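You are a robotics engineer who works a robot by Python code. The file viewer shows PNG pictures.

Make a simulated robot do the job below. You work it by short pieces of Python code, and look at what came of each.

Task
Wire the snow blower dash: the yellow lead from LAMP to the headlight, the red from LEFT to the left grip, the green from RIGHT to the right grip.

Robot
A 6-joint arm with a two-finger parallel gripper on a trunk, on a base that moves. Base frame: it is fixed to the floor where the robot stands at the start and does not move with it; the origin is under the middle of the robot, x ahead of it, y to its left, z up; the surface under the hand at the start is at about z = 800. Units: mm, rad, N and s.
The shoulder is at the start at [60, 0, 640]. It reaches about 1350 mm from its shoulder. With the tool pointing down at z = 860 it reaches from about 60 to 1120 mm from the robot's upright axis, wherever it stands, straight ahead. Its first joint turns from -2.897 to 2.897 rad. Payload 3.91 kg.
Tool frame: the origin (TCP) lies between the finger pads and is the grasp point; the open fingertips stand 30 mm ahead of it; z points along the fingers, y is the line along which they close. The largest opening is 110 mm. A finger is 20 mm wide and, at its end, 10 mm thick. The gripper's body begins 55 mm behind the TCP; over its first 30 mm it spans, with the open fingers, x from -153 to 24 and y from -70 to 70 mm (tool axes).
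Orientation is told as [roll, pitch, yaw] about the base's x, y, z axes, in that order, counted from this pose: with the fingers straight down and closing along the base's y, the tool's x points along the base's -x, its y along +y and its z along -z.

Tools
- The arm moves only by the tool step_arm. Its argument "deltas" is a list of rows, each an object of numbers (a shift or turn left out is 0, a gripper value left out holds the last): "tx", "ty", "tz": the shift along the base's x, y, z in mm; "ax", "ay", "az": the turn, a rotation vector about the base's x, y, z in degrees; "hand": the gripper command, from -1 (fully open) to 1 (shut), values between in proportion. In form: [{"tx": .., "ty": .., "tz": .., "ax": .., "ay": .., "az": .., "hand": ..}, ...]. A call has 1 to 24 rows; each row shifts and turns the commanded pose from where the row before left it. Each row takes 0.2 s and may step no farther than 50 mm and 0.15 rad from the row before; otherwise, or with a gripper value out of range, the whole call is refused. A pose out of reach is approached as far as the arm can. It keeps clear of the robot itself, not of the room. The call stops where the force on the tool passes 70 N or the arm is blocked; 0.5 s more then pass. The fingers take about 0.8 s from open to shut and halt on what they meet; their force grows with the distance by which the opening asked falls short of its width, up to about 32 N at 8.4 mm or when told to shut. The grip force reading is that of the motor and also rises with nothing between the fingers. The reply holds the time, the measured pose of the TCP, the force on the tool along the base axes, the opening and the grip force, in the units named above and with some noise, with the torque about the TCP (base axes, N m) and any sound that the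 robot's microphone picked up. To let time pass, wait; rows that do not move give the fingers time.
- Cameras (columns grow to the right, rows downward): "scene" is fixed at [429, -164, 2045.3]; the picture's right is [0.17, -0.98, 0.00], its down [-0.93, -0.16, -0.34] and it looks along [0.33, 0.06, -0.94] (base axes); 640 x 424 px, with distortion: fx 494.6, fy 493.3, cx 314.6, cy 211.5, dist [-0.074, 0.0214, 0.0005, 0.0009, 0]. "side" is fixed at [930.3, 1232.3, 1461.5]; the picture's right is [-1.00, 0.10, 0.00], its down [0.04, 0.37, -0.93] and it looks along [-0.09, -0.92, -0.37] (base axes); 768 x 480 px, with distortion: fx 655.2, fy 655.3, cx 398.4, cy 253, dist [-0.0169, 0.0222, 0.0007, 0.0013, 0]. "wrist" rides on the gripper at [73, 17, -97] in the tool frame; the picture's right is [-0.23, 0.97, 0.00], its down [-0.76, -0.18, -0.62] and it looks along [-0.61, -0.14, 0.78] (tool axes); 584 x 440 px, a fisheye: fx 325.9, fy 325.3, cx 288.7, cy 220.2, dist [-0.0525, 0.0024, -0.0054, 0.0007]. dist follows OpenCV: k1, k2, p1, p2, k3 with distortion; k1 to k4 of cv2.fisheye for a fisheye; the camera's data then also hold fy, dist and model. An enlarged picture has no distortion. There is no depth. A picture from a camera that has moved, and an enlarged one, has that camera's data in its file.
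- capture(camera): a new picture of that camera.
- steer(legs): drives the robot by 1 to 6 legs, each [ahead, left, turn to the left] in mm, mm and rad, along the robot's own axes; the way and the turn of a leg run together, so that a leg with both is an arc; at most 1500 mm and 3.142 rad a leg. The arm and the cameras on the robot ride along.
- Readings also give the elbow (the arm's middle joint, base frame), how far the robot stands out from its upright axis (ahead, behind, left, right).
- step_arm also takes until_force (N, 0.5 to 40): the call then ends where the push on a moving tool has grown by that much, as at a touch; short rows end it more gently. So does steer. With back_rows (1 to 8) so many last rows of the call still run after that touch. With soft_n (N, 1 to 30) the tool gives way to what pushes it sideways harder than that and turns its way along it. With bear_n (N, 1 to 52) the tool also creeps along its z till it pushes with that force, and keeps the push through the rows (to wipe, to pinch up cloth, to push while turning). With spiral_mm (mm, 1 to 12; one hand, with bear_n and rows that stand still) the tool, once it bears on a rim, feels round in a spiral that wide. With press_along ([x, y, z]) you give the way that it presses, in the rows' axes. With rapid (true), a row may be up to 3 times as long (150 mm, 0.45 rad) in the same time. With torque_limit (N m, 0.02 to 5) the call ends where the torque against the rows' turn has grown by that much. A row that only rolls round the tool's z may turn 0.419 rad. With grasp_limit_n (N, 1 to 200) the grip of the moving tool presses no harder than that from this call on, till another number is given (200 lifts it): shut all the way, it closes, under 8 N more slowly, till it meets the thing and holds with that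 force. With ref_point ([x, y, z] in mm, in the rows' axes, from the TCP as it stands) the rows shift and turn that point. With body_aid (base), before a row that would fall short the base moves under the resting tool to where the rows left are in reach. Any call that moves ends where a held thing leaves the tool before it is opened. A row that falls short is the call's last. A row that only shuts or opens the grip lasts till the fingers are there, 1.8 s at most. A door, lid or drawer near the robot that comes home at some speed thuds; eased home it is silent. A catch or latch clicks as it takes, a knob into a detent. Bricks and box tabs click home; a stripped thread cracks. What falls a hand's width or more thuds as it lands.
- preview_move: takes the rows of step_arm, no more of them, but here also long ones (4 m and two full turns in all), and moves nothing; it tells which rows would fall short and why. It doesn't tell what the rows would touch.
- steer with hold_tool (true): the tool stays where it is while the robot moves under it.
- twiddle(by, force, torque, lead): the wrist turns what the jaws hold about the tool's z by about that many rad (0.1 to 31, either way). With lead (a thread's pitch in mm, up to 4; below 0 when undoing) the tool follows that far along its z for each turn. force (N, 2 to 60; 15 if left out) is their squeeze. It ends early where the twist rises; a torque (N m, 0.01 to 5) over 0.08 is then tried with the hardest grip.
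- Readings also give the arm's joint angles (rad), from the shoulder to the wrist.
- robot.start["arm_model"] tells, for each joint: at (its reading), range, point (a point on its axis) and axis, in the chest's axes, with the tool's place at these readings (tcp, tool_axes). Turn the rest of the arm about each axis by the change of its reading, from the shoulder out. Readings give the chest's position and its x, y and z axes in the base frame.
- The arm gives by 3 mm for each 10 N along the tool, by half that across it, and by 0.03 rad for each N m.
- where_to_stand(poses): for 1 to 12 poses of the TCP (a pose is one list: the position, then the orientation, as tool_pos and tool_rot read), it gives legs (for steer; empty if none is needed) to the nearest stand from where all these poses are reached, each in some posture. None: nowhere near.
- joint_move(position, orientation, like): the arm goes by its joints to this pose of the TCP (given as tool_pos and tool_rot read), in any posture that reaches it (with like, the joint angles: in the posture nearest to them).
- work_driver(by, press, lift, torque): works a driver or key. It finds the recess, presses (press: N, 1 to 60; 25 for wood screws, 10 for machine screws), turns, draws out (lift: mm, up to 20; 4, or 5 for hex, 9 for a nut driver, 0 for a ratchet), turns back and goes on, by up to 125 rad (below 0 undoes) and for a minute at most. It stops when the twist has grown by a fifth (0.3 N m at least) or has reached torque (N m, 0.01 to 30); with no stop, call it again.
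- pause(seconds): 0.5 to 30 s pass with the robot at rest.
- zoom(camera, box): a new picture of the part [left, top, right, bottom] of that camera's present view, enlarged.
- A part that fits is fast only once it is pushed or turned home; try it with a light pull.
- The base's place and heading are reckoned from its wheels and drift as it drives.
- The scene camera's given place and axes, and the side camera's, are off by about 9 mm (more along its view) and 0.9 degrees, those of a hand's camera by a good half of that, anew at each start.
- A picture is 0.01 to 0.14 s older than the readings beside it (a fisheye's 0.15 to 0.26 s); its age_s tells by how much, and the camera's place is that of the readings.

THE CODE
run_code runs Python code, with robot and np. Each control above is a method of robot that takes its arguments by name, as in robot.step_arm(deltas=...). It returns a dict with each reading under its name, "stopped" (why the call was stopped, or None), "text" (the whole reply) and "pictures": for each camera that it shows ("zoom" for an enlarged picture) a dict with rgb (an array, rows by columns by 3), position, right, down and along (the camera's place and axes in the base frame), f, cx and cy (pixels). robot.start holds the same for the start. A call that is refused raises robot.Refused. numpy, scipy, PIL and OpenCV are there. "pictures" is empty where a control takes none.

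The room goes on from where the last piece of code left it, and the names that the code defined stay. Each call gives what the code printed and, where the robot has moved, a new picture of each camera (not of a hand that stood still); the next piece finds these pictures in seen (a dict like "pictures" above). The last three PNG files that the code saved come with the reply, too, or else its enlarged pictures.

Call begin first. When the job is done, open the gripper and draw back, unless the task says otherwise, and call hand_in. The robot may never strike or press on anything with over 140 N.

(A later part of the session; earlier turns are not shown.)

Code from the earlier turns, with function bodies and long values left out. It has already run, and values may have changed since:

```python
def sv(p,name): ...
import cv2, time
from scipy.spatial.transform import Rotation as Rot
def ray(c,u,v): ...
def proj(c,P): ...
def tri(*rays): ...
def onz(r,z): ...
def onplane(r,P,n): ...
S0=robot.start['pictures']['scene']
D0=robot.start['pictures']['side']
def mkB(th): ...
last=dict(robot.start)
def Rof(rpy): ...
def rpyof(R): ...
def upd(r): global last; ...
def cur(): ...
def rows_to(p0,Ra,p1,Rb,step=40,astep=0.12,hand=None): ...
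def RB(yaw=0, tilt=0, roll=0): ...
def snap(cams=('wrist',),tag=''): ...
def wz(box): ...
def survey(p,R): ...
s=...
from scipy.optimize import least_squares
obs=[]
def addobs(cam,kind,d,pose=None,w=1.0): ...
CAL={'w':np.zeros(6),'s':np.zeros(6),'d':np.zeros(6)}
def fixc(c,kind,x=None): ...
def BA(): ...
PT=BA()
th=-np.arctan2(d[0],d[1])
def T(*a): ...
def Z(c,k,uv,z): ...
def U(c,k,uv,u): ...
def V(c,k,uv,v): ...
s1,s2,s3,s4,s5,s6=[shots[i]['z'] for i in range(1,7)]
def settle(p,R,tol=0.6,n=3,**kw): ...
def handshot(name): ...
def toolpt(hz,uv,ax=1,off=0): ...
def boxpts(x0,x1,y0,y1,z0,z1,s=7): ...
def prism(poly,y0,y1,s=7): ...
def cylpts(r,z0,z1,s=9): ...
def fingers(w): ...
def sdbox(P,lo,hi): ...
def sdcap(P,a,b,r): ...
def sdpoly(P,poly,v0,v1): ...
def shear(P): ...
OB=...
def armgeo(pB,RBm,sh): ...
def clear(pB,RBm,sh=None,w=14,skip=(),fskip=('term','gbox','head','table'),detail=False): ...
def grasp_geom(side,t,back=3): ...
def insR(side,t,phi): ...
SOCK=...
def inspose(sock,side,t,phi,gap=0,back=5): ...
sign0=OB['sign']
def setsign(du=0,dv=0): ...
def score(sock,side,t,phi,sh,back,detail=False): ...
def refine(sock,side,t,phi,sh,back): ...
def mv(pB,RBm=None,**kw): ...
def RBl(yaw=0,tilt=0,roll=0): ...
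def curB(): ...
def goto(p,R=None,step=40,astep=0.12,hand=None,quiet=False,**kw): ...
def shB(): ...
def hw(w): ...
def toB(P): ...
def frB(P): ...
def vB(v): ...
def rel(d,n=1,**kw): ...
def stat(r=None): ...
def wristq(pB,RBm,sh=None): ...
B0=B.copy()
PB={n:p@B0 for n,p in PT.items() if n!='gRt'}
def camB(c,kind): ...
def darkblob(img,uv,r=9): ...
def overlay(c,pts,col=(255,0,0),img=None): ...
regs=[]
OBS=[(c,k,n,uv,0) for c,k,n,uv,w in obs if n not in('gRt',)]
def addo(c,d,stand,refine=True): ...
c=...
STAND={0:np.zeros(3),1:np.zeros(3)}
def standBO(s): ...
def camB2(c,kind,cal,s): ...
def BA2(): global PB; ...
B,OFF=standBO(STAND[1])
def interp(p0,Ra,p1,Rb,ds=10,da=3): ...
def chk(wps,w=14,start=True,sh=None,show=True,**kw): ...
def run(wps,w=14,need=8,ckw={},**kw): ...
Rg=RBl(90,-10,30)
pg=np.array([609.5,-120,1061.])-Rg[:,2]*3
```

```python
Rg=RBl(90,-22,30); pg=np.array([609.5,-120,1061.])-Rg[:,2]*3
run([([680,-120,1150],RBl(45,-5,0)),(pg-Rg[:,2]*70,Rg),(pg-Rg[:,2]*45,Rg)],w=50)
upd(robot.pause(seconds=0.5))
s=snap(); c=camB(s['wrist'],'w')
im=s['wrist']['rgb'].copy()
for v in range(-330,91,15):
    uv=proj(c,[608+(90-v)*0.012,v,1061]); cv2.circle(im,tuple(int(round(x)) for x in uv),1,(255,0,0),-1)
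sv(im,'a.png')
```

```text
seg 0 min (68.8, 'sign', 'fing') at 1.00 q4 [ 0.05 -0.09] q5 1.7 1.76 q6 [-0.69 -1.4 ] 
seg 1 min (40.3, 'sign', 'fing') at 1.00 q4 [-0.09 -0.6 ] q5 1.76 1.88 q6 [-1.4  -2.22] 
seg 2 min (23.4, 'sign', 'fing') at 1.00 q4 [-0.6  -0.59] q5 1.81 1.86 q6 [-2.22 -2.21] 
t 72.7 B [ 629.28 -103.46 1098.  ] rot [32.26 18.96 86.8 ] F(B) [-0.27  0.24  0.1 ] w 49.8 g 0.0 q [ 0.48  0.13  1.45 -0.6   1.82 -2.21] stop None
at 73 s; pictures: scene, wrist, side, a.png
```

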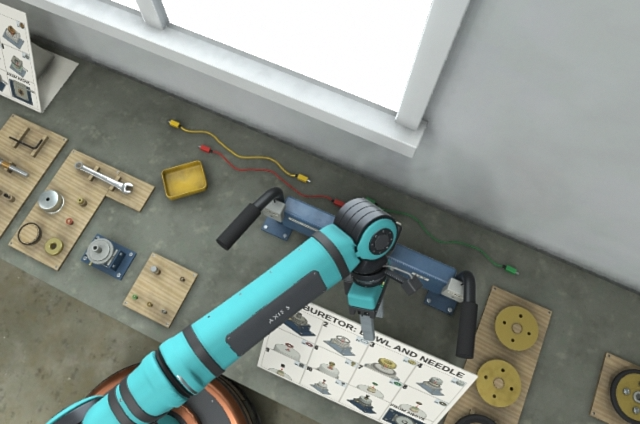

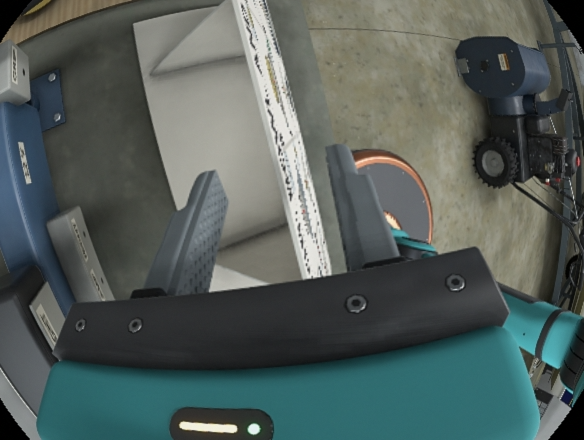

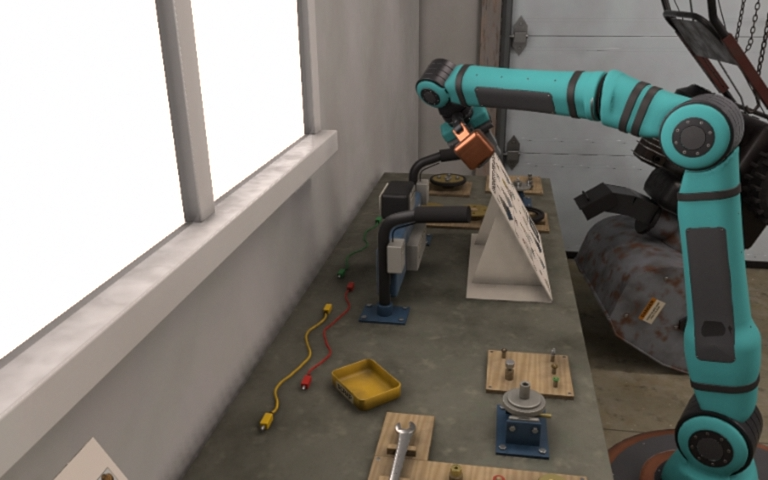

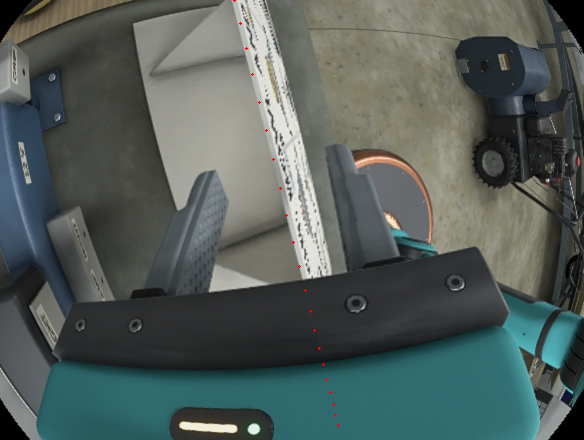

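```python
Rg=RBl(90.8,-15,30); edge=np.array([608.5,-119,1062.]); pg=edge-Rg[:,2]*7
run([(pg-Rg[:,2]*35,Rg)],w=50)
run([(pg,Rg)],w=50,step=10,until_force=3)
upd(robot.pause(seconds=0.5)); stat()
sv(wz([190,90,400,300]),'a.png')
r=upd(robot.step_arm(deltas=[dict(hand=hw(14))])); stat()
sv(wz([190,90,400,300]),'b.png')
```

```text
seg 0 min (20.4, 'sign', 'fing') at 1.00 q4 [-0.6  -0.51] q5 1.82 1.87 q6 [-2.21 -2.24] 
t 73.9 B [ 629.   -107.56 1097.5 ] rot [30.48 13.46 84.05] F(B) [-0.07 -0.53 -0.1 ] w 49.8 g 0.0 q [ 0.51  0.15  1.41 -0.51  1.87 -2.23] stop None
seg 0 min (18.8, 'sign', 'fing') at 1.00 q4 [-0.51 -0.51] q5 1.81 1.86 q6 [-2.24 -2.23] 
t 75.9 B [ 612.85 -114.97 1067.3 ] rot [30.77 13.01 84.05] F(B) [-0.31 -0.8  -0.6 ] w 49.8 g 0.1 q [ 0.54  0.13  1.49 -0.5   1.81 -2.23] stop None
t 76.4 B [ 612.8  -115.19 1067.4 ] rot [30.77 13.01 84.05] F(B) [-0.18  0.33 -0.2 ] w 49.8 g 0.0 q [ 0.54  0.13  1.49 -0.5   1.81 -2.23] stop None
t 77.2 B [ 611.08 -117.29 1068.2 ] rot [30.88 12.89 83.37] F(B) [-0.3  -0.37  0.23] w 14.3 g 0.1 q [ 0.54  0.13  1.48 -0.5   1.81 -2.23] stop None
at 77 s; pictures: scene, wrist, side, a.png, b.png
```

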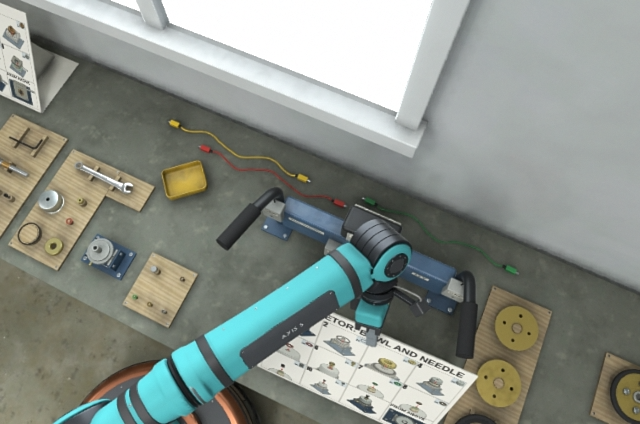

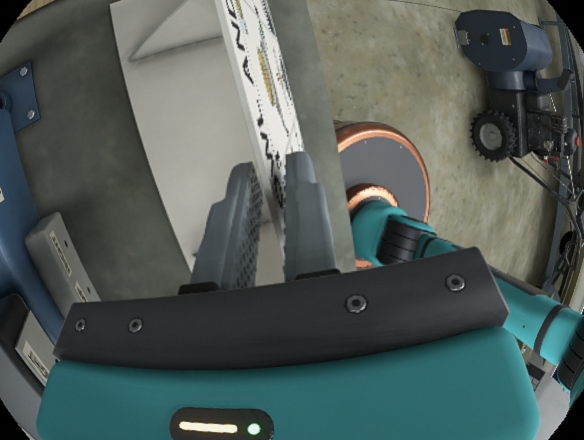

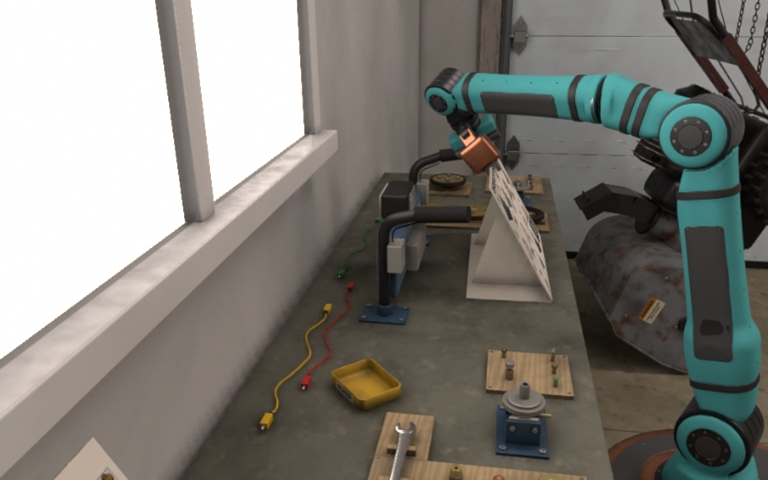

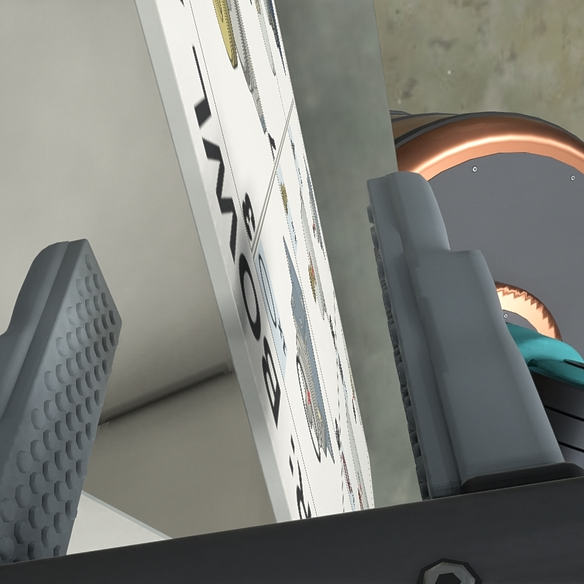

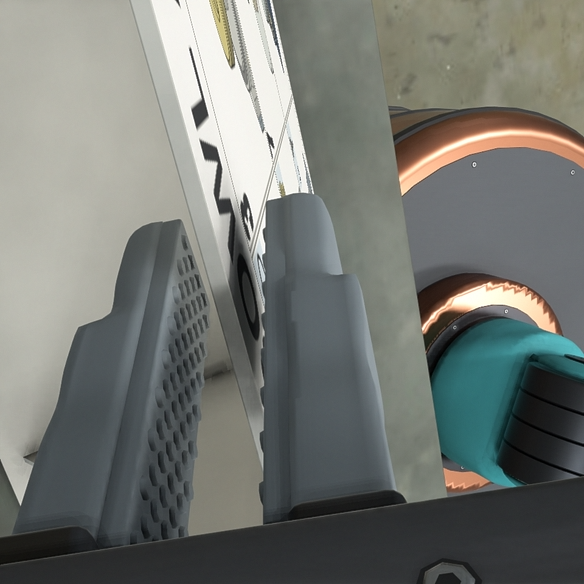

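```python
r=upd(robot.step_arm(deltas=[dict(hand=1.0)],grasp_limit_n=25)); upd(robot.pause(seconds=0.8)); stat()
SIGN_GRIP=curB()
rel([0,0,5],3); upd(robot.pause(seconds=0.8)); stat(); print(vB(last['wrist_torque']))
rel([-40,0,0],10); upd(robot.pause(seconds=0.8)); stat(); print(vB(last['wrist_torque']))
zz=robot.zoom(camera='side',box=[440,100,620,315])['pictures']['zoom']; sv(zz,'a.png')
```

```text
t 79.0 B [ 611.42 -117.41 1068.  ] rot [30.71 12.43 83.82] F(B) [0.34 1.   1.44] w 2.9 g 32.4 q [ 0.54  0.13  1.48 -0.5   1.82 -2.24] stop None
t 80.9 B [ 613.81 -116.68 1072.2 ] rot [30.77 12.55 83.77] F(B) [-0.1   0.12 -2.38] w 2.9 g 32.0 q [ 0.54  0.14  1.47 -0.5   1.82 -2.24] stop None
[-0.   -0.19 -0.01]
t 84.0 B [ 573.57 -116.51 1072.6 ] rot [31.   12.72 83.82] F(B) [-0.06 -0.24 -2.66] w 2.9 g 32.2 q [ 0.57  0.08  1.54 -0.51  1.8  -2.26] stop None
[-0.01 -0.17 -0.01]
at 84 s; pictures: scene, wrist, side, a.png
```

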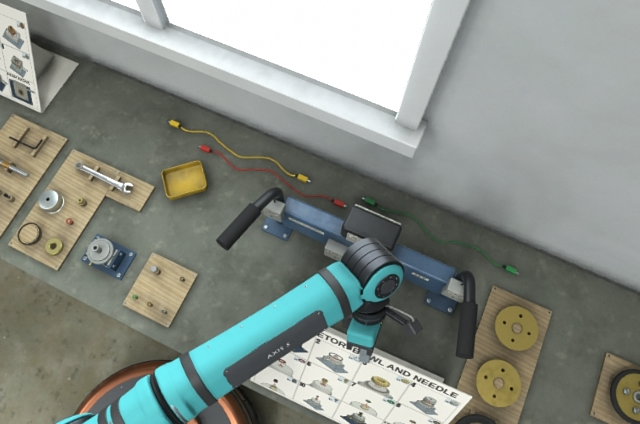

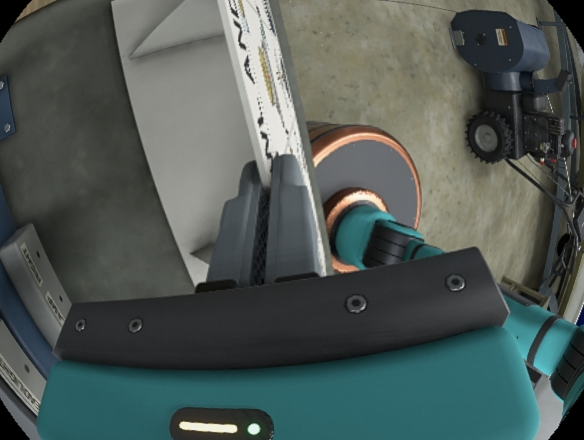

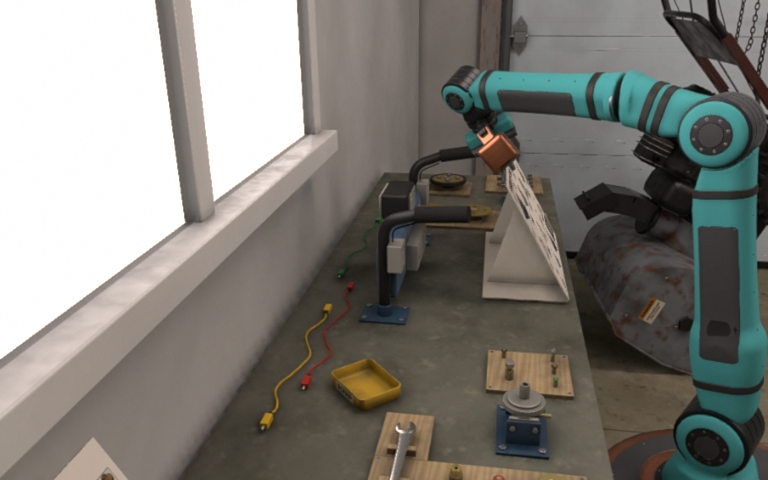

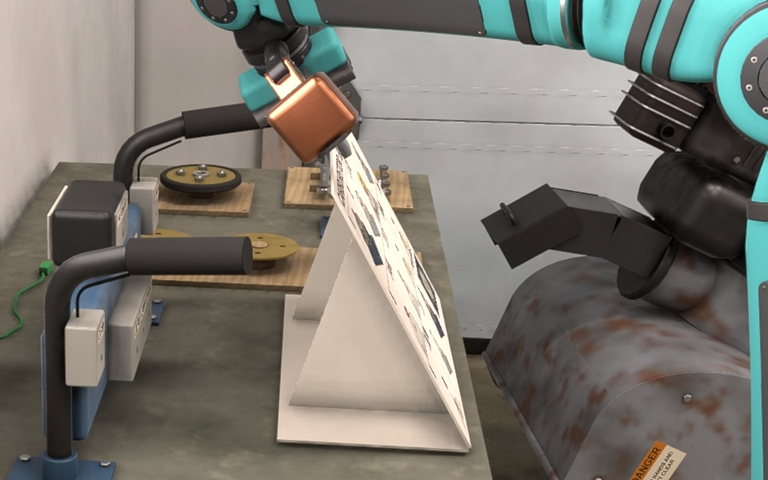

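```python
rel([-52,0,0],13); upd(robot.pause(seconds=0.6)); stat()
for i in range(7):
    rel([0,0,-1.2],1); upd(robot.pause(seconds=0.6)); f=vB(last['mean force']); print(curB()[0],f,vB(last['wrist_torque']))
    if f[2]>-0.6: break
SIGN_PARK=curB()
r=upd(robot.step_arm(deltas=[dict(hand=hw(8)),dict(hand=hw(14)),dict(hand=hw(20))])); upd(robot.pause(seconds=1)); stat()
zz=robot.zoom(camera='side',box=[440,100,620,315])['pictures']['zoom']; sv(zz,'a.png')
```

```text
t 87.8 B [ 520.9  -117.41 1072.5 ] rot [31.   12.72 83.82] F(B) [-0.11  0.09 -2.75] w 2.9 g 31.8 q [ 0.62  0.01  1.62 -0.52  1.77 -2.3 ] stop None
[ 519.42 -117.28 1069.8 ] [ 0.15  0.12 -2.84] [ 0.01 -0.17  0.02]
[ 519.99 -115.89 1069.8 ] [ 0.   -0.36 -2.89] [ 0.01 -0.17  0.02]
[ 519.99 -115.89 1069.8 ] [-0.25  0.07 -2.69] [ 0.01 -0.19  0.02]
[ 520.48 -117.   1068.5 ] [-0.04  0.2  -1.22] [ 0.18 -0.19 -0.04]
[ 520.7  -116.64 1067.6 ] [-0.1  -0.46  1.32] [ 0.45 -0.17 -0.16]
t 95.8 B [ 521.19 -116.92 1067.5 ] rot [31.17 12.49 83.77] F(B) [-0.01 -0.05  0.1 ] w 19.7 g 0.1 q [ 0.61  0.01  1.63 -0.52  1.76 -2.29] stop None
at 96 s; pictures: scene, wrist, side, a.png
```

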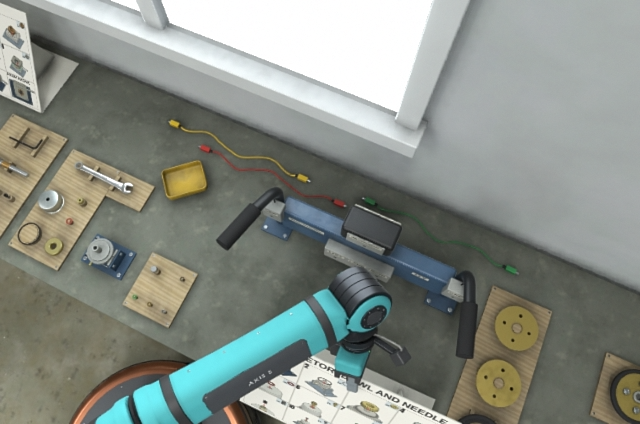

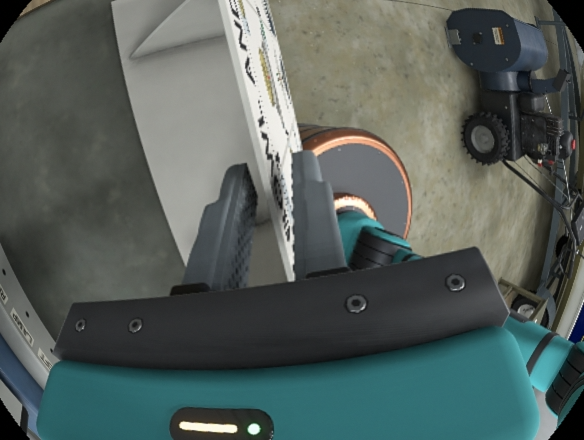

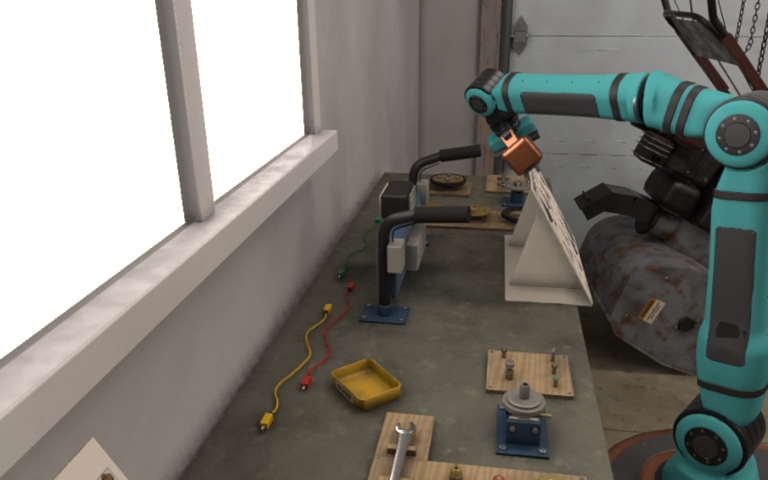

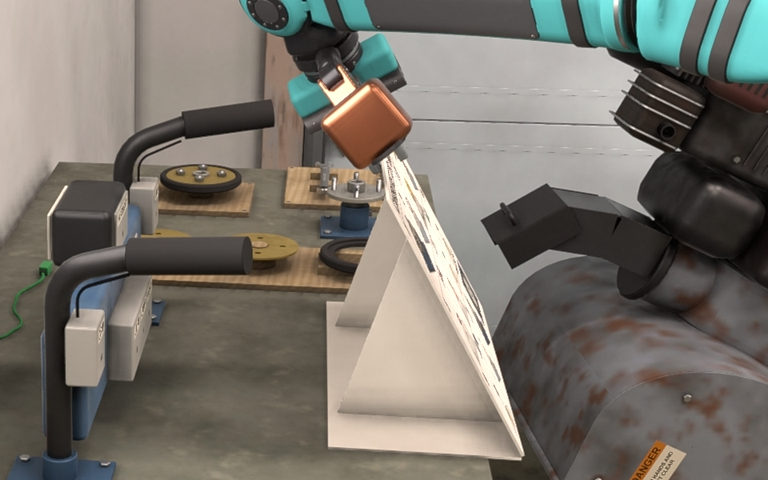

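```python
setsign(-90)
p,R=curB()
mv(p-R[:,2]*60,R,step=15)
def setsign(du=0,dv=0,m=0): OB['sign']=lambda P: sign0(P-np.array([du,dv,0]))-m
setsign(-90,0,12)
sh=shB()
for sock,rng in (('LAMP',(-36,-20)),('LEFT',(18,40))):
    out=[(score(sock,'B',t,phi,sh,4),t,phi) for t in range(8,30,2) for phi in range(*rng,2)]
    out.sort(reverse=True); print(sock,out[:6]); print(score(sock,'B',*out[0][1:],sh,4,True))
def pickpose(side,t,facept,ang,back=4):
    # ang: heading of the pin (deg, bench frame); facept: centre of the housing's front face
    d,n,face=grasp_geom(side,t,back)
    R=Rot.from_euler('z',ang,degrees=True).as_matrix()@insR(side,t,0)
    return np.array(facept,float)-R@face,R
pY,RY=pickpose('B',16,(939,614,806.5),90)
print(pY,RY,clear(pY,RY,sh,w=34,detail=True),wristq(pY,RY))
chk([([620,100,1200],RBl(0,0)),([780,480,1100],RBl(-70,0)),([880,580,930],RY),(pY+[-10,0,50],RY),(pY,RY)],w=34)
```

```text
t 97.3 B [ 549.42 -102.34 1118.7 ] rot [31.17 12.38 83.77] F(B) [0.33 0.71 0.3 ] w 19.7 g 0.2 q [ 0.57  0.04  1.51 -0.52  1.87 -2.3 ] stop None
LAMP [(9.3, 16, -28), (8.7, 16, -30), (8.5, 14, -30), (8.3, 14, -28), (7.3, 18, -28), (7.2, 12, -28)]
[[(9.3, 'head', 'cam'), (13.8, 'dash', 'cam'), (14.9, 'sign', 'fore'), (15.0, 'term', 'palm')], [(9.3, 'head', 'cam'), (11.1, 'sign', 'fore'), (13.8, 'dash', 'cam'), (26.0, 'term', 'palm')]]
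LEFT [(25.7, 16, 26), (24.7, 14, 26), (24.6, 18, 26), (23.7, 12, 26), (23.6, 18, 28), (22.6, 10, 26)]
[[(25.7, 'head', 'cam'), (28.1, 'dash', 'fing'), (28.6, 'handleL', 'wrist'), (35.6, 'term', 'palm')], [(25.7, 'head', 'cam'), (27.9, 'sign', 'copper'), (30.8, 'handleL', 'wrist'), (32.9, 'dash', 'cam')]]
[939.   592.12 832.59] [[ 0.    1.    0.  ]
 [ 0.96 -0.    0.28]
 [ 0.28  0.   -0.96]] [(21.0, 'wall', 'palm'), (27.0, 'sill', 'wrist'), (43.8, 'tray', 'copper'), (47.9, 'table', 'copper')] [0.29 1.2  1.79]
seg 0 min (np.float64(-113.6135583497642), 'q5', '') at 0.41 q4 [-0.52 -0.  ] q5 1.8 1.98 q6 [-2.3  -0.35] 
seg 1 min (62.0, 'handleL', 'fing') at 0.44 q4 [0. 0.] q5 1.65 1.8 q6 [-0.35  1.52] 
seg 2 min (36.5, 'sill', 'wrist') at 1.00 q4 [0.   0.27] q5 1.31 1.65 q6 [1.52 1.83] 
seg 3 min (-4.6, 'sill', 'wrist') at 1.00 q4 [0.27 0.28] q5 1.27 1.31 q6 [1.83 1.81] 
seg 4 min (-4.6, 'sill', 'wrist') at 0.00 q4 [0.28 0.29] q5 1.2 1.27 q6 [1.81 1.79]
at 97 s; pictures: scene, wrist, side
```

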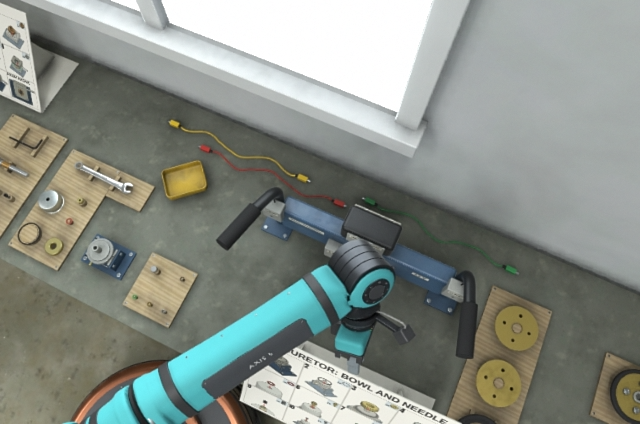

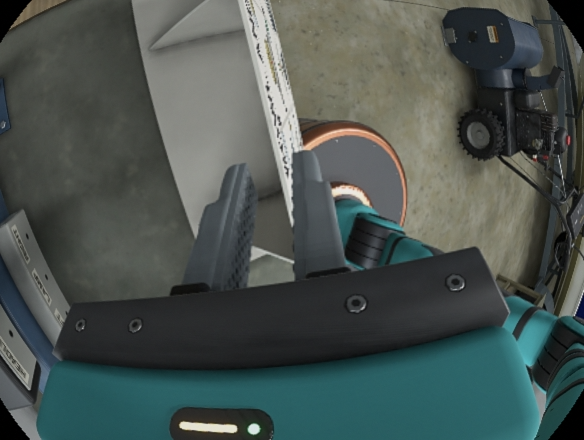

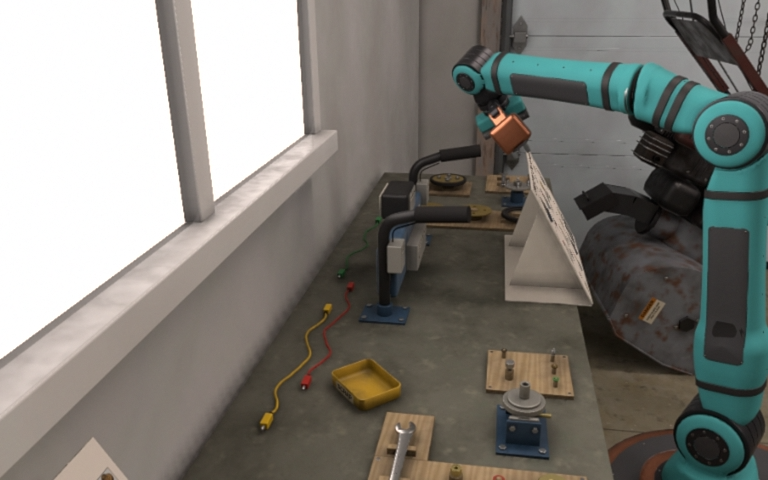

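```python
run([([560,-60,1150],RBl(60,0,0)),([620,100,1180],RBl(0,0)),([780,480,1100],RBl(-70,0)),([870,560,930],RY)],w=40,hand=hw(40))
upd(robot.pause(seconds=0.6)); la=wz([100,0,360,220]); sv(la,'a.png')
run([([905,585,890],RY)],w=40)
upd(robot.pause(seconds=0.6)); lb=wz([140,40,340,200]); sv(lb,'b.png')
```

```text
seg 0 min (22.1, 'sign', 'fing') at 0.00 q4 [-0.52  0.  ] q5 1.71 1.87 q6 [-2.3  -1.71] 
seg 1 min (46.0, 'sign', 'fing') at 0.00 q4 [ 0. -0.] q5 1.71 1.76 q6 [-1.71 -0.35] 
seg 2 min (50.4, 'handleL', 'fing') at 0.43 q4 [-0.  0.] q5 1.65 1.76 q6 [-0.35  1.52] 
seg 3 min (46.8, 'sill', 'wrist') at 1.00 q4 [0.   0.28] q5 1.3 1.65 q6 [1.52 1.8 ] 
t 107.0 B [869.92 557.25 929.5 ] rot [  -0.23   15.76 -104.97] F(B) [0.51 0.03 0.3 ] w 39.7 g 0.0 q [-0.28  0.31  1.45  0.27  1.31  1.81] stop None
seg 0 min (14.1, 'sill', 'wrist') at 1.00 q4 [0.27 0.28] q5 1.26 1.31 q6 [1.81 1.81] 
t 108.5 B [905.51 584.49 889.7 ] rot [   0.17   15.87 -104.91] F(B) [ 0.49 -0.29  0.  ] w 39.7 g 0.0 q [-0.3   0.39  1.4   0.27  1.26  1.81] stop None
at 109 s; pictures: scene, wrist, side, a.png, b.png
```

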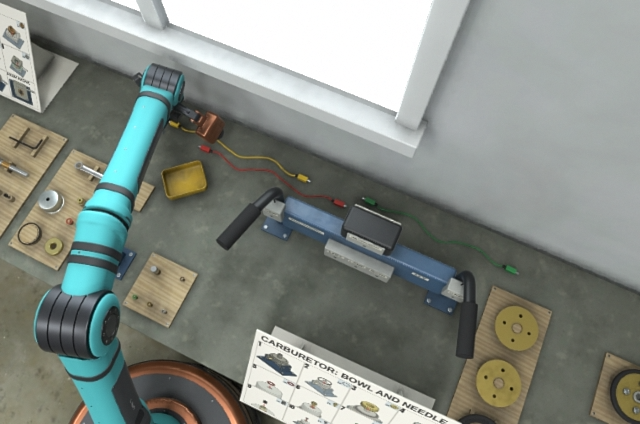

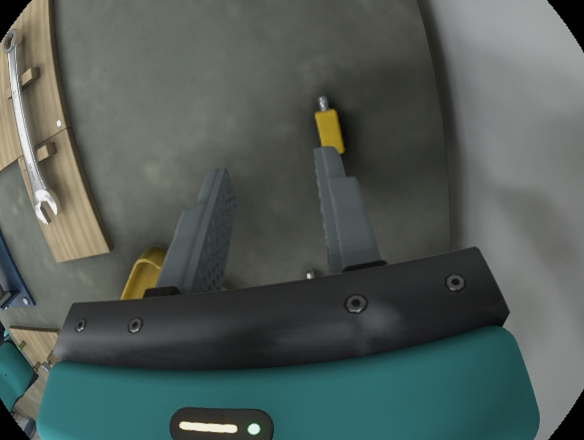

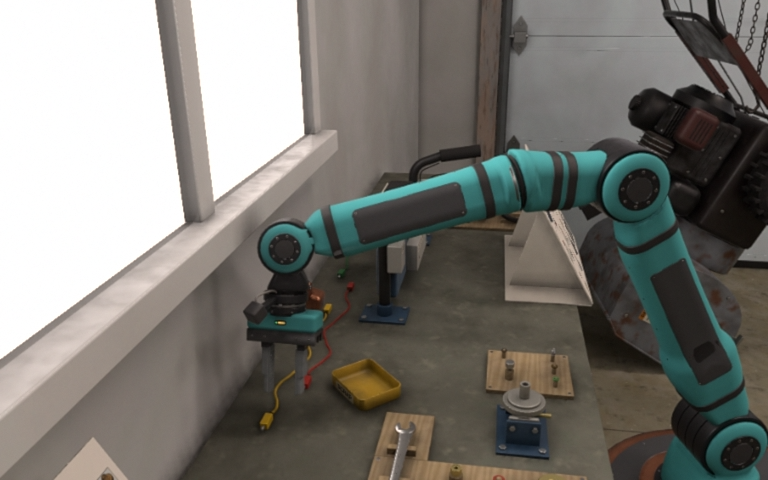

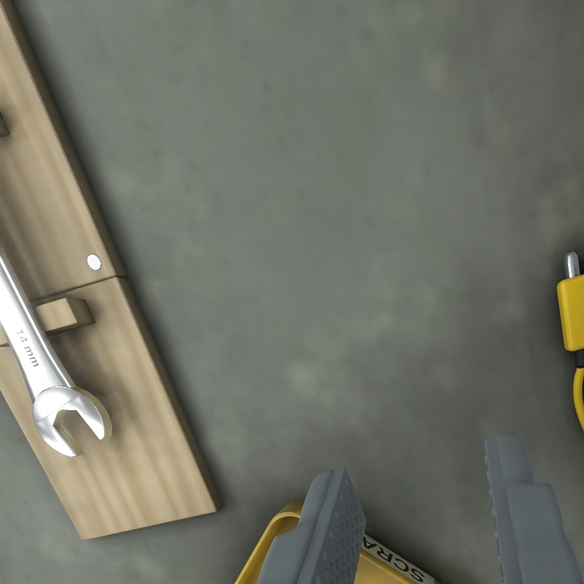

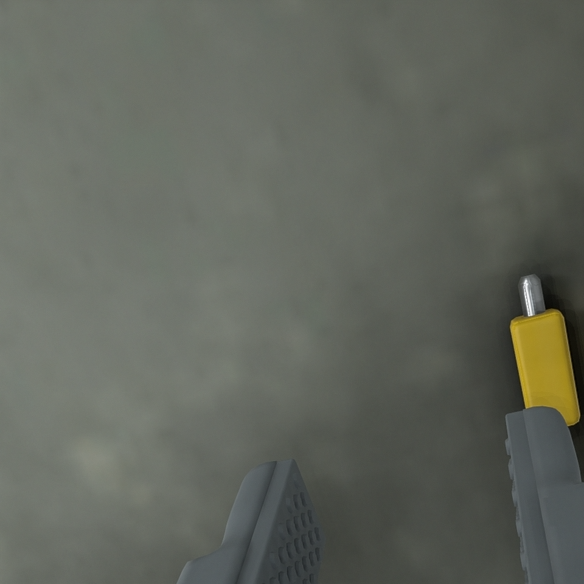

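```python
def wzat(PBench,half=40):
    c=camB(robot.capture(camera='wrist')['pictures']['wrist'],'w'); uv=proj(c,PBench)
    x=int(np.clip(uv[0],half,584-half)); y=int(np.clip(uv[1],half,440-half))
    return camB(wz([x-half,y-half,x+half,y+half]),'w')
def fzat(cam,PBench,hx=54,hy=36):
    k='s' if cam=='scene' else 'd'; c=camB(S0 if k=='s' else D0,k); uv=proj(c,PBench); Wd,Hh=(640,424) if k=='s' else (768,480)
    if k=='d': hx,hy=hx*64//54,hy*40//36
    x=int(np.clip(uv[0],hx,Wd-hx)); y=int(np.clip(uv[1],hy,Hh-hy))
    return camB(robot.zoom(camera=cam,box=[x-hx,y-hy,x+hx,y+hy])['pictures']['zoom'],k)
def cmask(img,col):
    h=cv2.cvtColor(cv2.GaussianBlur(img,(0,0),1),cv2.COLOR_RGB2HSV).astype(int); H,S,Vv=h[...,0],h[...,1],h[...,2]
    m={'y':(H>17)&(H<35)&(S>120)&(Vv>50),'r':((H<8)|(H>170))&(S>110)&(Vv>35),'g':(H>55)&(H<85)&(S>95)&(Vv>22)}[col]
    return m.astype(np.uint8)
run([([900,570,885],RY)],w=40)
upd(robot.pause(seconds=0.6)); c1=wzat([939,603,806],50)
run([([922,570,868],RY)],w=40)
upd(robot.pause(seconds=0.6)); c2=wzat([939,603,806],50)
c3=fzat('side',[939,603,806])
for c,n in((c1,'a'),(c2,'b'),(c3,'c')): sv(c,n+'.png')
```

```text
seg 0 min (15.0, 'sill', 'wrist') at 0.00 q4 [0.28 0.28] q5 1.25 1.26 q6 [1.81 1.79] 
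t 109.8 B [900.05 568.92 884.8 ] rot [  -0.11   16.33 -104.45] F(B) [-0.11 -0.75  0.1 ] w 39.7 g 0.1 q [-0.28  0.38  1.43  0.29  1.25  1.78] stop None
seg 0 min (10.2, 'sill', 'wrist') at 1.00 q4 [0.29 0.28] q5 1.24 1.25 q6 [1.78 1.78] 
t 111.2 B [921.68 571.96 866.7 ] rot [   0.17   15.76 -104.39] F(B) [-0.58 -0.56  0.1 ] w 39.7 g 0.1 q [-0.28  0.42  1.4   0.28  1.25  1.78] stop None
at 112 s; pictures: scene, wrist, side, a.png, b.png, c.png
```

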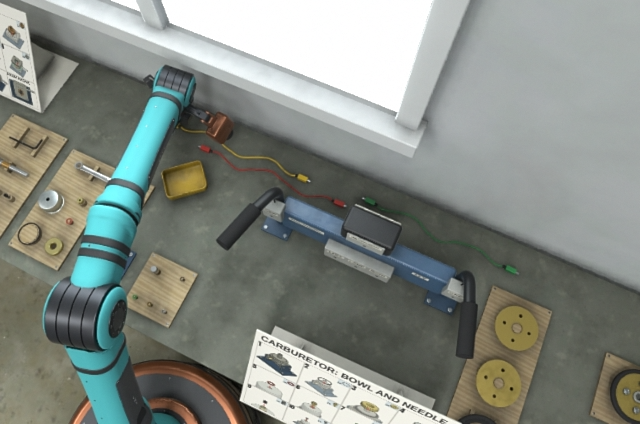

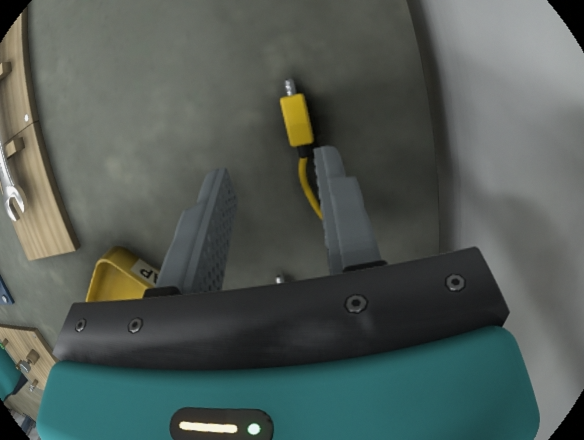

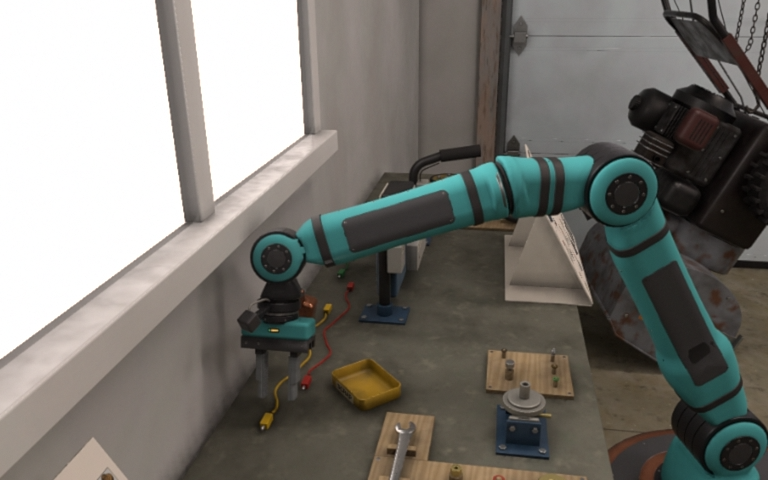

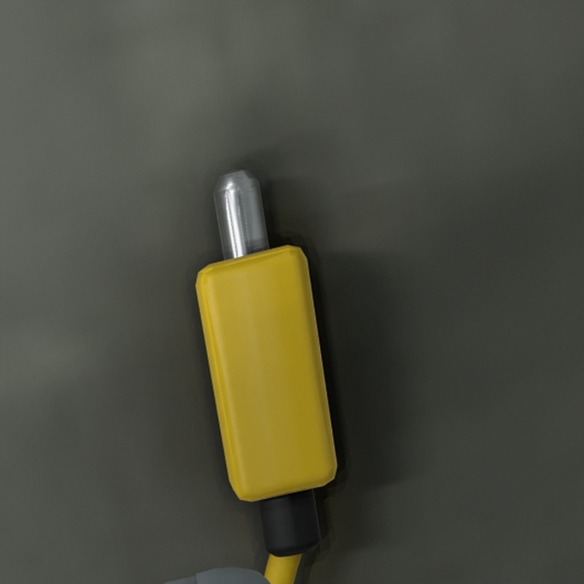

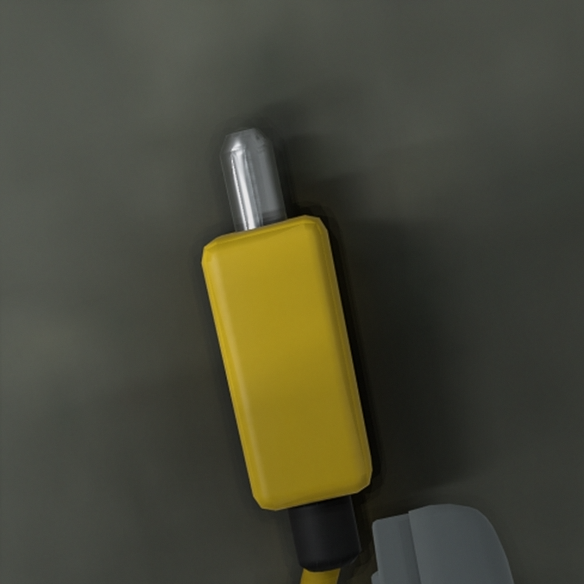

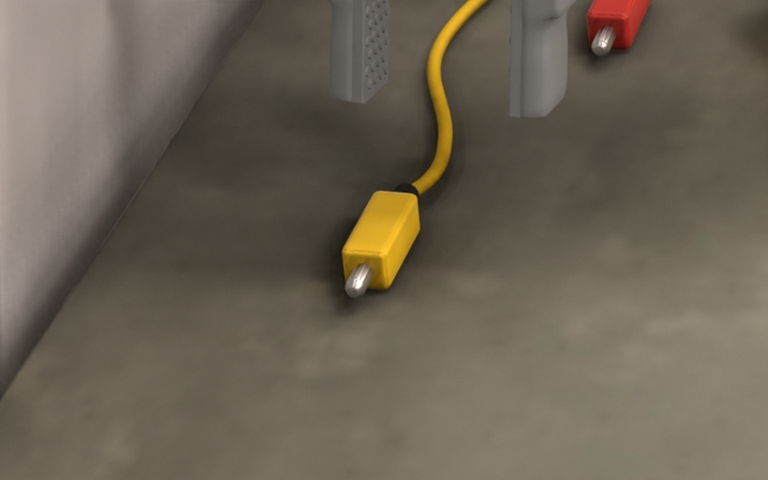

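```python
def housing_contour(c,col,near=None,k=None):
    m=cmask(c['rgb'],col)
    dist=np.linalg.norm(np.array(near)-c['position']); k=k or max(3,int(c['f']/dist*5.5))
    m=cv2.morphologyEx(m,cv2.MORPH_CLOSE,np.ones((5,5),np.uint8))
    mo=cv2.morphologyEx(m,cv2.MORPH_OPEN,cv2.getStructuringElement(cv2.MORPH_ELLIPSE,(k,k)))
    n,l,st,ce=cv2.connectedComponentsWithStats(mo); uv=proj(c,near)
    i=1+np.argmin(np.linalg.norm(ce[1:]-uv,axis=1))
    m2=(cv2.dilate((l==i).astype(np.uint8),np.ones((5,5),np.uint8))&m)
    cn=max(cv2.findContours(m2,cv2.RETR_EXTERNAL,cv2.CHAIN_APPROX_NONE)[0],key=len).reshape(-1,2).astype(float)
    return cn[::max(1,len(cn)//80)]
def plug_pts(L,W,H,r=1.3):
    out=[]
    for sx in(0,1):
        for sy in(-1,1):
            for sz in(-1,1):
                c=np.array([-L+r if sx==0 else -r,sy*(W/2-r),sz*(H/2-r)]); s=np.array([2*sx-1,sy,sz])
                for e in([1,0,0],[0,1,0],[0,0,1],[.7,.7,0],[.7,0,.7],[0,.7,.7],[.58,.58,.58]): out.append(c+r*s*np.array(e))
    return np.array(out)
def sil_res(c,cn,P3):
    hull=cv2.convexHull(proj(c,P3).astype(np.float32)).reshape(-1,2).astype(float)
    uv=proj(c,P3); idx=cv2.convexHull(uv.astype(np.float32),returnPoints=False).ravel(); h=uv[idx]
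    e=np.roll(h,-1,0)-h; n=np.stack([e[:,1],-e[:,0]],1); n/=np.linalg.norm(n,axis=1)[:,None]+1e-12
    if ((h.mean(0)-h[0])@n[0])>0: n=-n
    return ((cn[:,None,:]-h[None])*n[None]).sum(2).max(1)*np.linalg.norm(P3.mean(0)-c['position'])/c['f']
def Rz_(a): return Rot.from_euler('z',a,degrees=True).as_matrix()
cs=[c1,c2,c3]; cns=[housing_contour(c,'y',[939,603,806]) for c in cs]
def res(x):
    P3=plug_pts(*x[4:7])@Rz_(x[3]).T+x[:3]
    return np.r_[sil_res(c1,cns[0],P3),sil_res(c2,cns[1],P3),sil_res(c3,cns[2],P3+[x[7],x[8],0]),(x[2]-x[6]/2-800)*3]
s=least_squares(res,[939,615,806,90,26,12,12,0,0],loss='soft_l1',f_scale=0.3); print(s.x,np.sqrt((s.fun**2).mean()))
x=s.x
for c,uv in((c1,(236,171)),(c2,(243,130))): print('tip',onz(ray(c,*uv),x[2]+1))
for c,uv in((c1,(294,553)),(c2,(332,568))): print('boot',onz(ray(c,*uv),x[2]+1))
print('pin dia',np.linalg.norm(onz(ray(c2,226,185),x[2])-onz(ray(c2,279,176),x[2])))
print('tri tip',tri(ray(c1,236,173),ray(c2,243,132),ray(c3,354,291)))
# lead length from the first scene picture
zl=camB(robot.start['pictures']['scene'],'s'); pts=[(180,126),(188,131),(205,132),(215,138),(228,150),(240,157),(258,157),(272,159),(281,168),(289,173),(297,176)]
Pl=np.array([onz(ray(zl,*p),802) for p in pts]); print('cable',np.linalg.norm(np.diff(Pl,axis=0),axis=1).sum())
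```

```text
[937.64 611.71 801.    90.33  28.    13.3   12.22   5.64  -2.64] 1.332377659660573
tip [937.8  620.77 802.  ]
tip [937.97 621.76 802.  ]
boot [937.74 574.83 802.  ]
boot [938.11 575.63 802.  ]
pin dia 5.597762254624694
tri tip (array([938.98, 621.44, 804.07]), array([1.67, 0.96, 2.47]))
cable 385.4259112143829
at 112 s; pictures: none, as the robot has not moved
```

```python
def camT(c,cal=None):
    # wrist picture (raw) -> camera in the tool frame
    o=fixc(c,'w',cal); p,R=cur()
    o['position']=(o['position']-p)@R
    for k in('right','down','along'): o[k]=o[k]@R
    return o
upd(robot.pause(seconds=0.5))
ft=[]
w=last['gripper_width']
for box,n in(([190,150,260,220],'a'),([295,130,365,200],'b')):
    z=wz(box); c=camT(z); ft.append((z,cur(),w))
    pts={f'{sx}{sy}':np.array([10*sx,sy*(w/2+k),30]) for sx in(-1,1) for sy in(-1,1) for k in(0,)}
    pts.update({f'o{sy}':np.array([10,sy*(w/2+10),30]) for sy in(-1,1)})
    sv(overlay(c,pts),n+'.png'); print(c['position'])
c=camT(wz([150,10,430,220])); c['rgb']=s2['rgb']; w=110.2
pts={f'{sx}{sy}':np.array([10*sx,sy*(w/2),30]) for sx in(-1,1) for sy in(-1,1)}
sv(overlay(c,pts),'c.png')
```

```text
[  72.19   24.77 -100.1 ]
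[  72.19   24.77 -100.1 ]
at 112 s; pictures: scene, wrist, side, a.png, b.png, c.png
```

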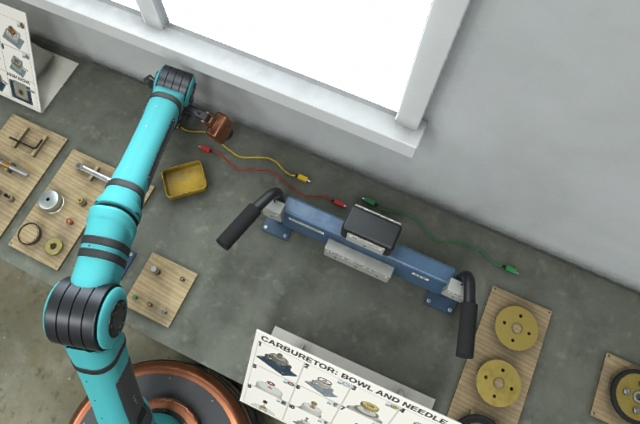

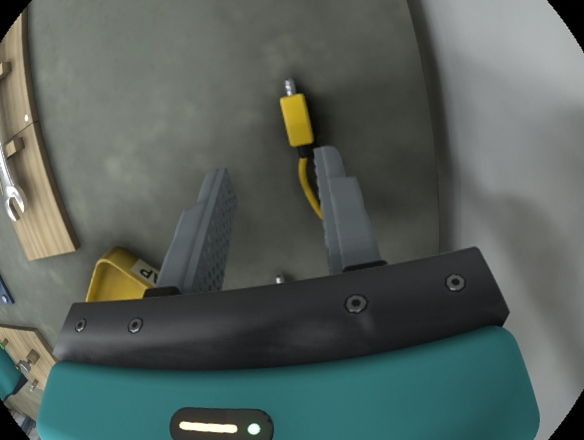

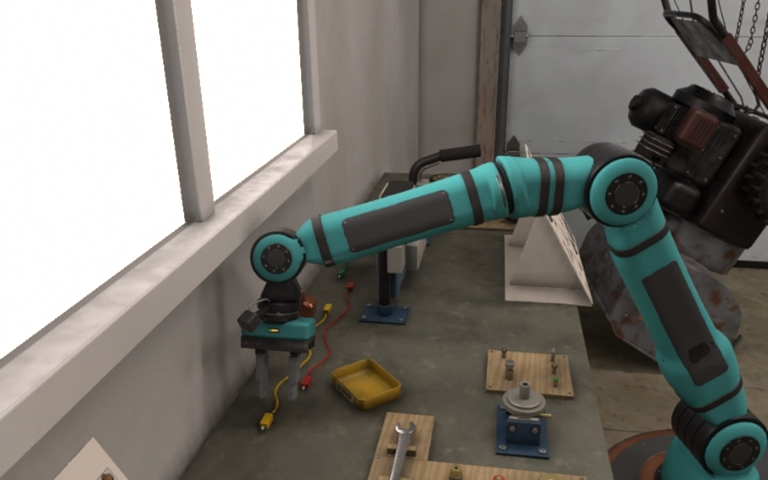

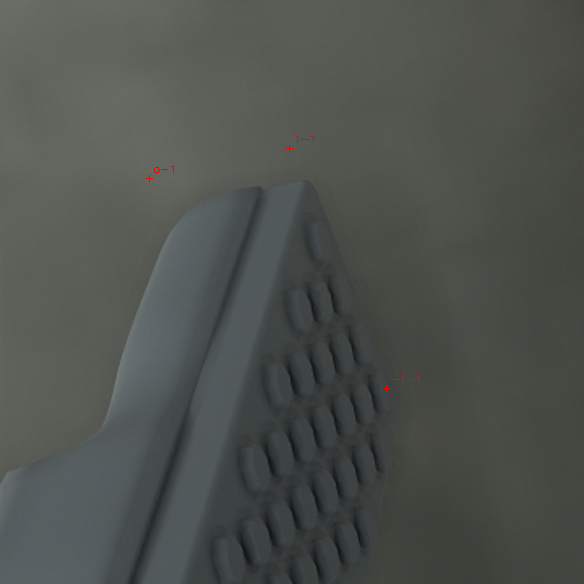

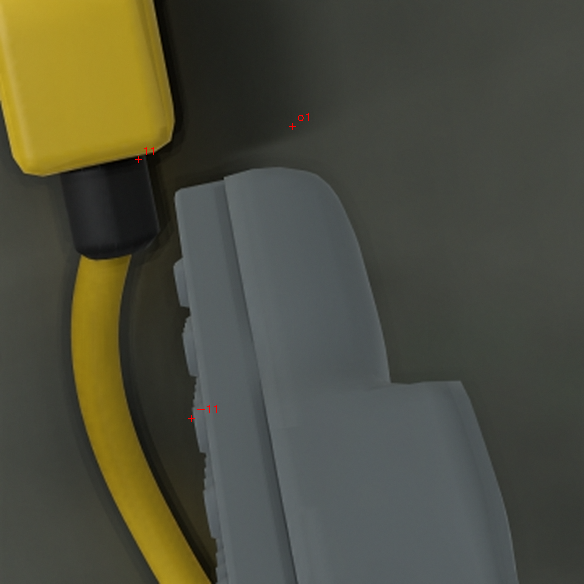

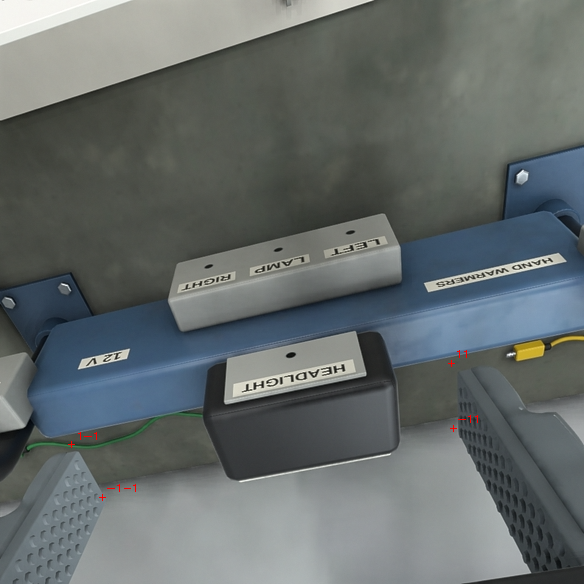

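```python
setsign(-90,0,0)
run([([880,565,900],RY),([780,480,1100],RBl(-70,0)),([660,330,1150],RBl(0,0))],w=110,hand=-1,need=5)
views=[([690,30,1010],RBl(0,35,0)),([690,60,1040],RBl(0,10,-35)),([690,-60,1060],RBl(0,10,35))]
run([([680,60,1150],RBl(0,10))],w=110)
regs2=[]
for (p,R),n in zip(views,'abc'):
    print(chk([(p,R)],w=110))
```

```text
seg 0 min (10.5, 'sill', 'wrist') at 0.00 q4 [0.28 0.28] q5 1.24 1.26 q6 [1.78 1.79] 
seg 1 min (37.2, 'sill', 'wrist') at 0.00 q4 [ 0.28 -0.  ] q5 1.26 1.65 q6 [1.79 1.52] 
seg 2 min (59.1, 'handleL', 'fing') at 1.00 q4 [-0.  0.] q5 1.65 1.71 q6 [1.52 0.09] 
t 118.5 B [ 657.71  329.25 1147.6 ] rot [  0.34   0.23 -14.55] F(B) [-0.92 -0.03 -0.6 ] w 110.1 g 0.1 q [-0.08 -0.08  1.52  0.01  1.71  0.09] stop None
seg 0 min (50.4, 'handleL', 'fing') at 0.11 q4 [0.01 0.07] q5 1.54 1.71 q6 [ 0.09 -0.39] 
t 121.2 B [ 679.17   60.59 1149.5 ] rot [ -0.17 -10.14 -14.27] F(B) [ 0.38  0.93 -0.4 ] w 110.1 g 0.0 q [ 0.41 -0.04  1.48  0.07  1.54 -0.4 ] stop None
seg 0 min (21.6, 'sign', 'cam') at 0.93 q4 [0.07 0.37] q5 0.87 1.54 q6 [-0.4  -0.67] 
21.6
seg 0 min (57.1, 'handleL', 'palm') at 1.00 q4 [ 0.07 -0.6 ] q5 1.18 1.54 q6 [-0.4  -0.08] 
57.1
seg 0 min (84.1, 'head', 'copper') at 1.00 q4 [0.07 0.58] q5 1.54 1.75 q6 [-0.4  -0.62] 
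84.1
at 121 s; pictures: scene, wrist, side
```

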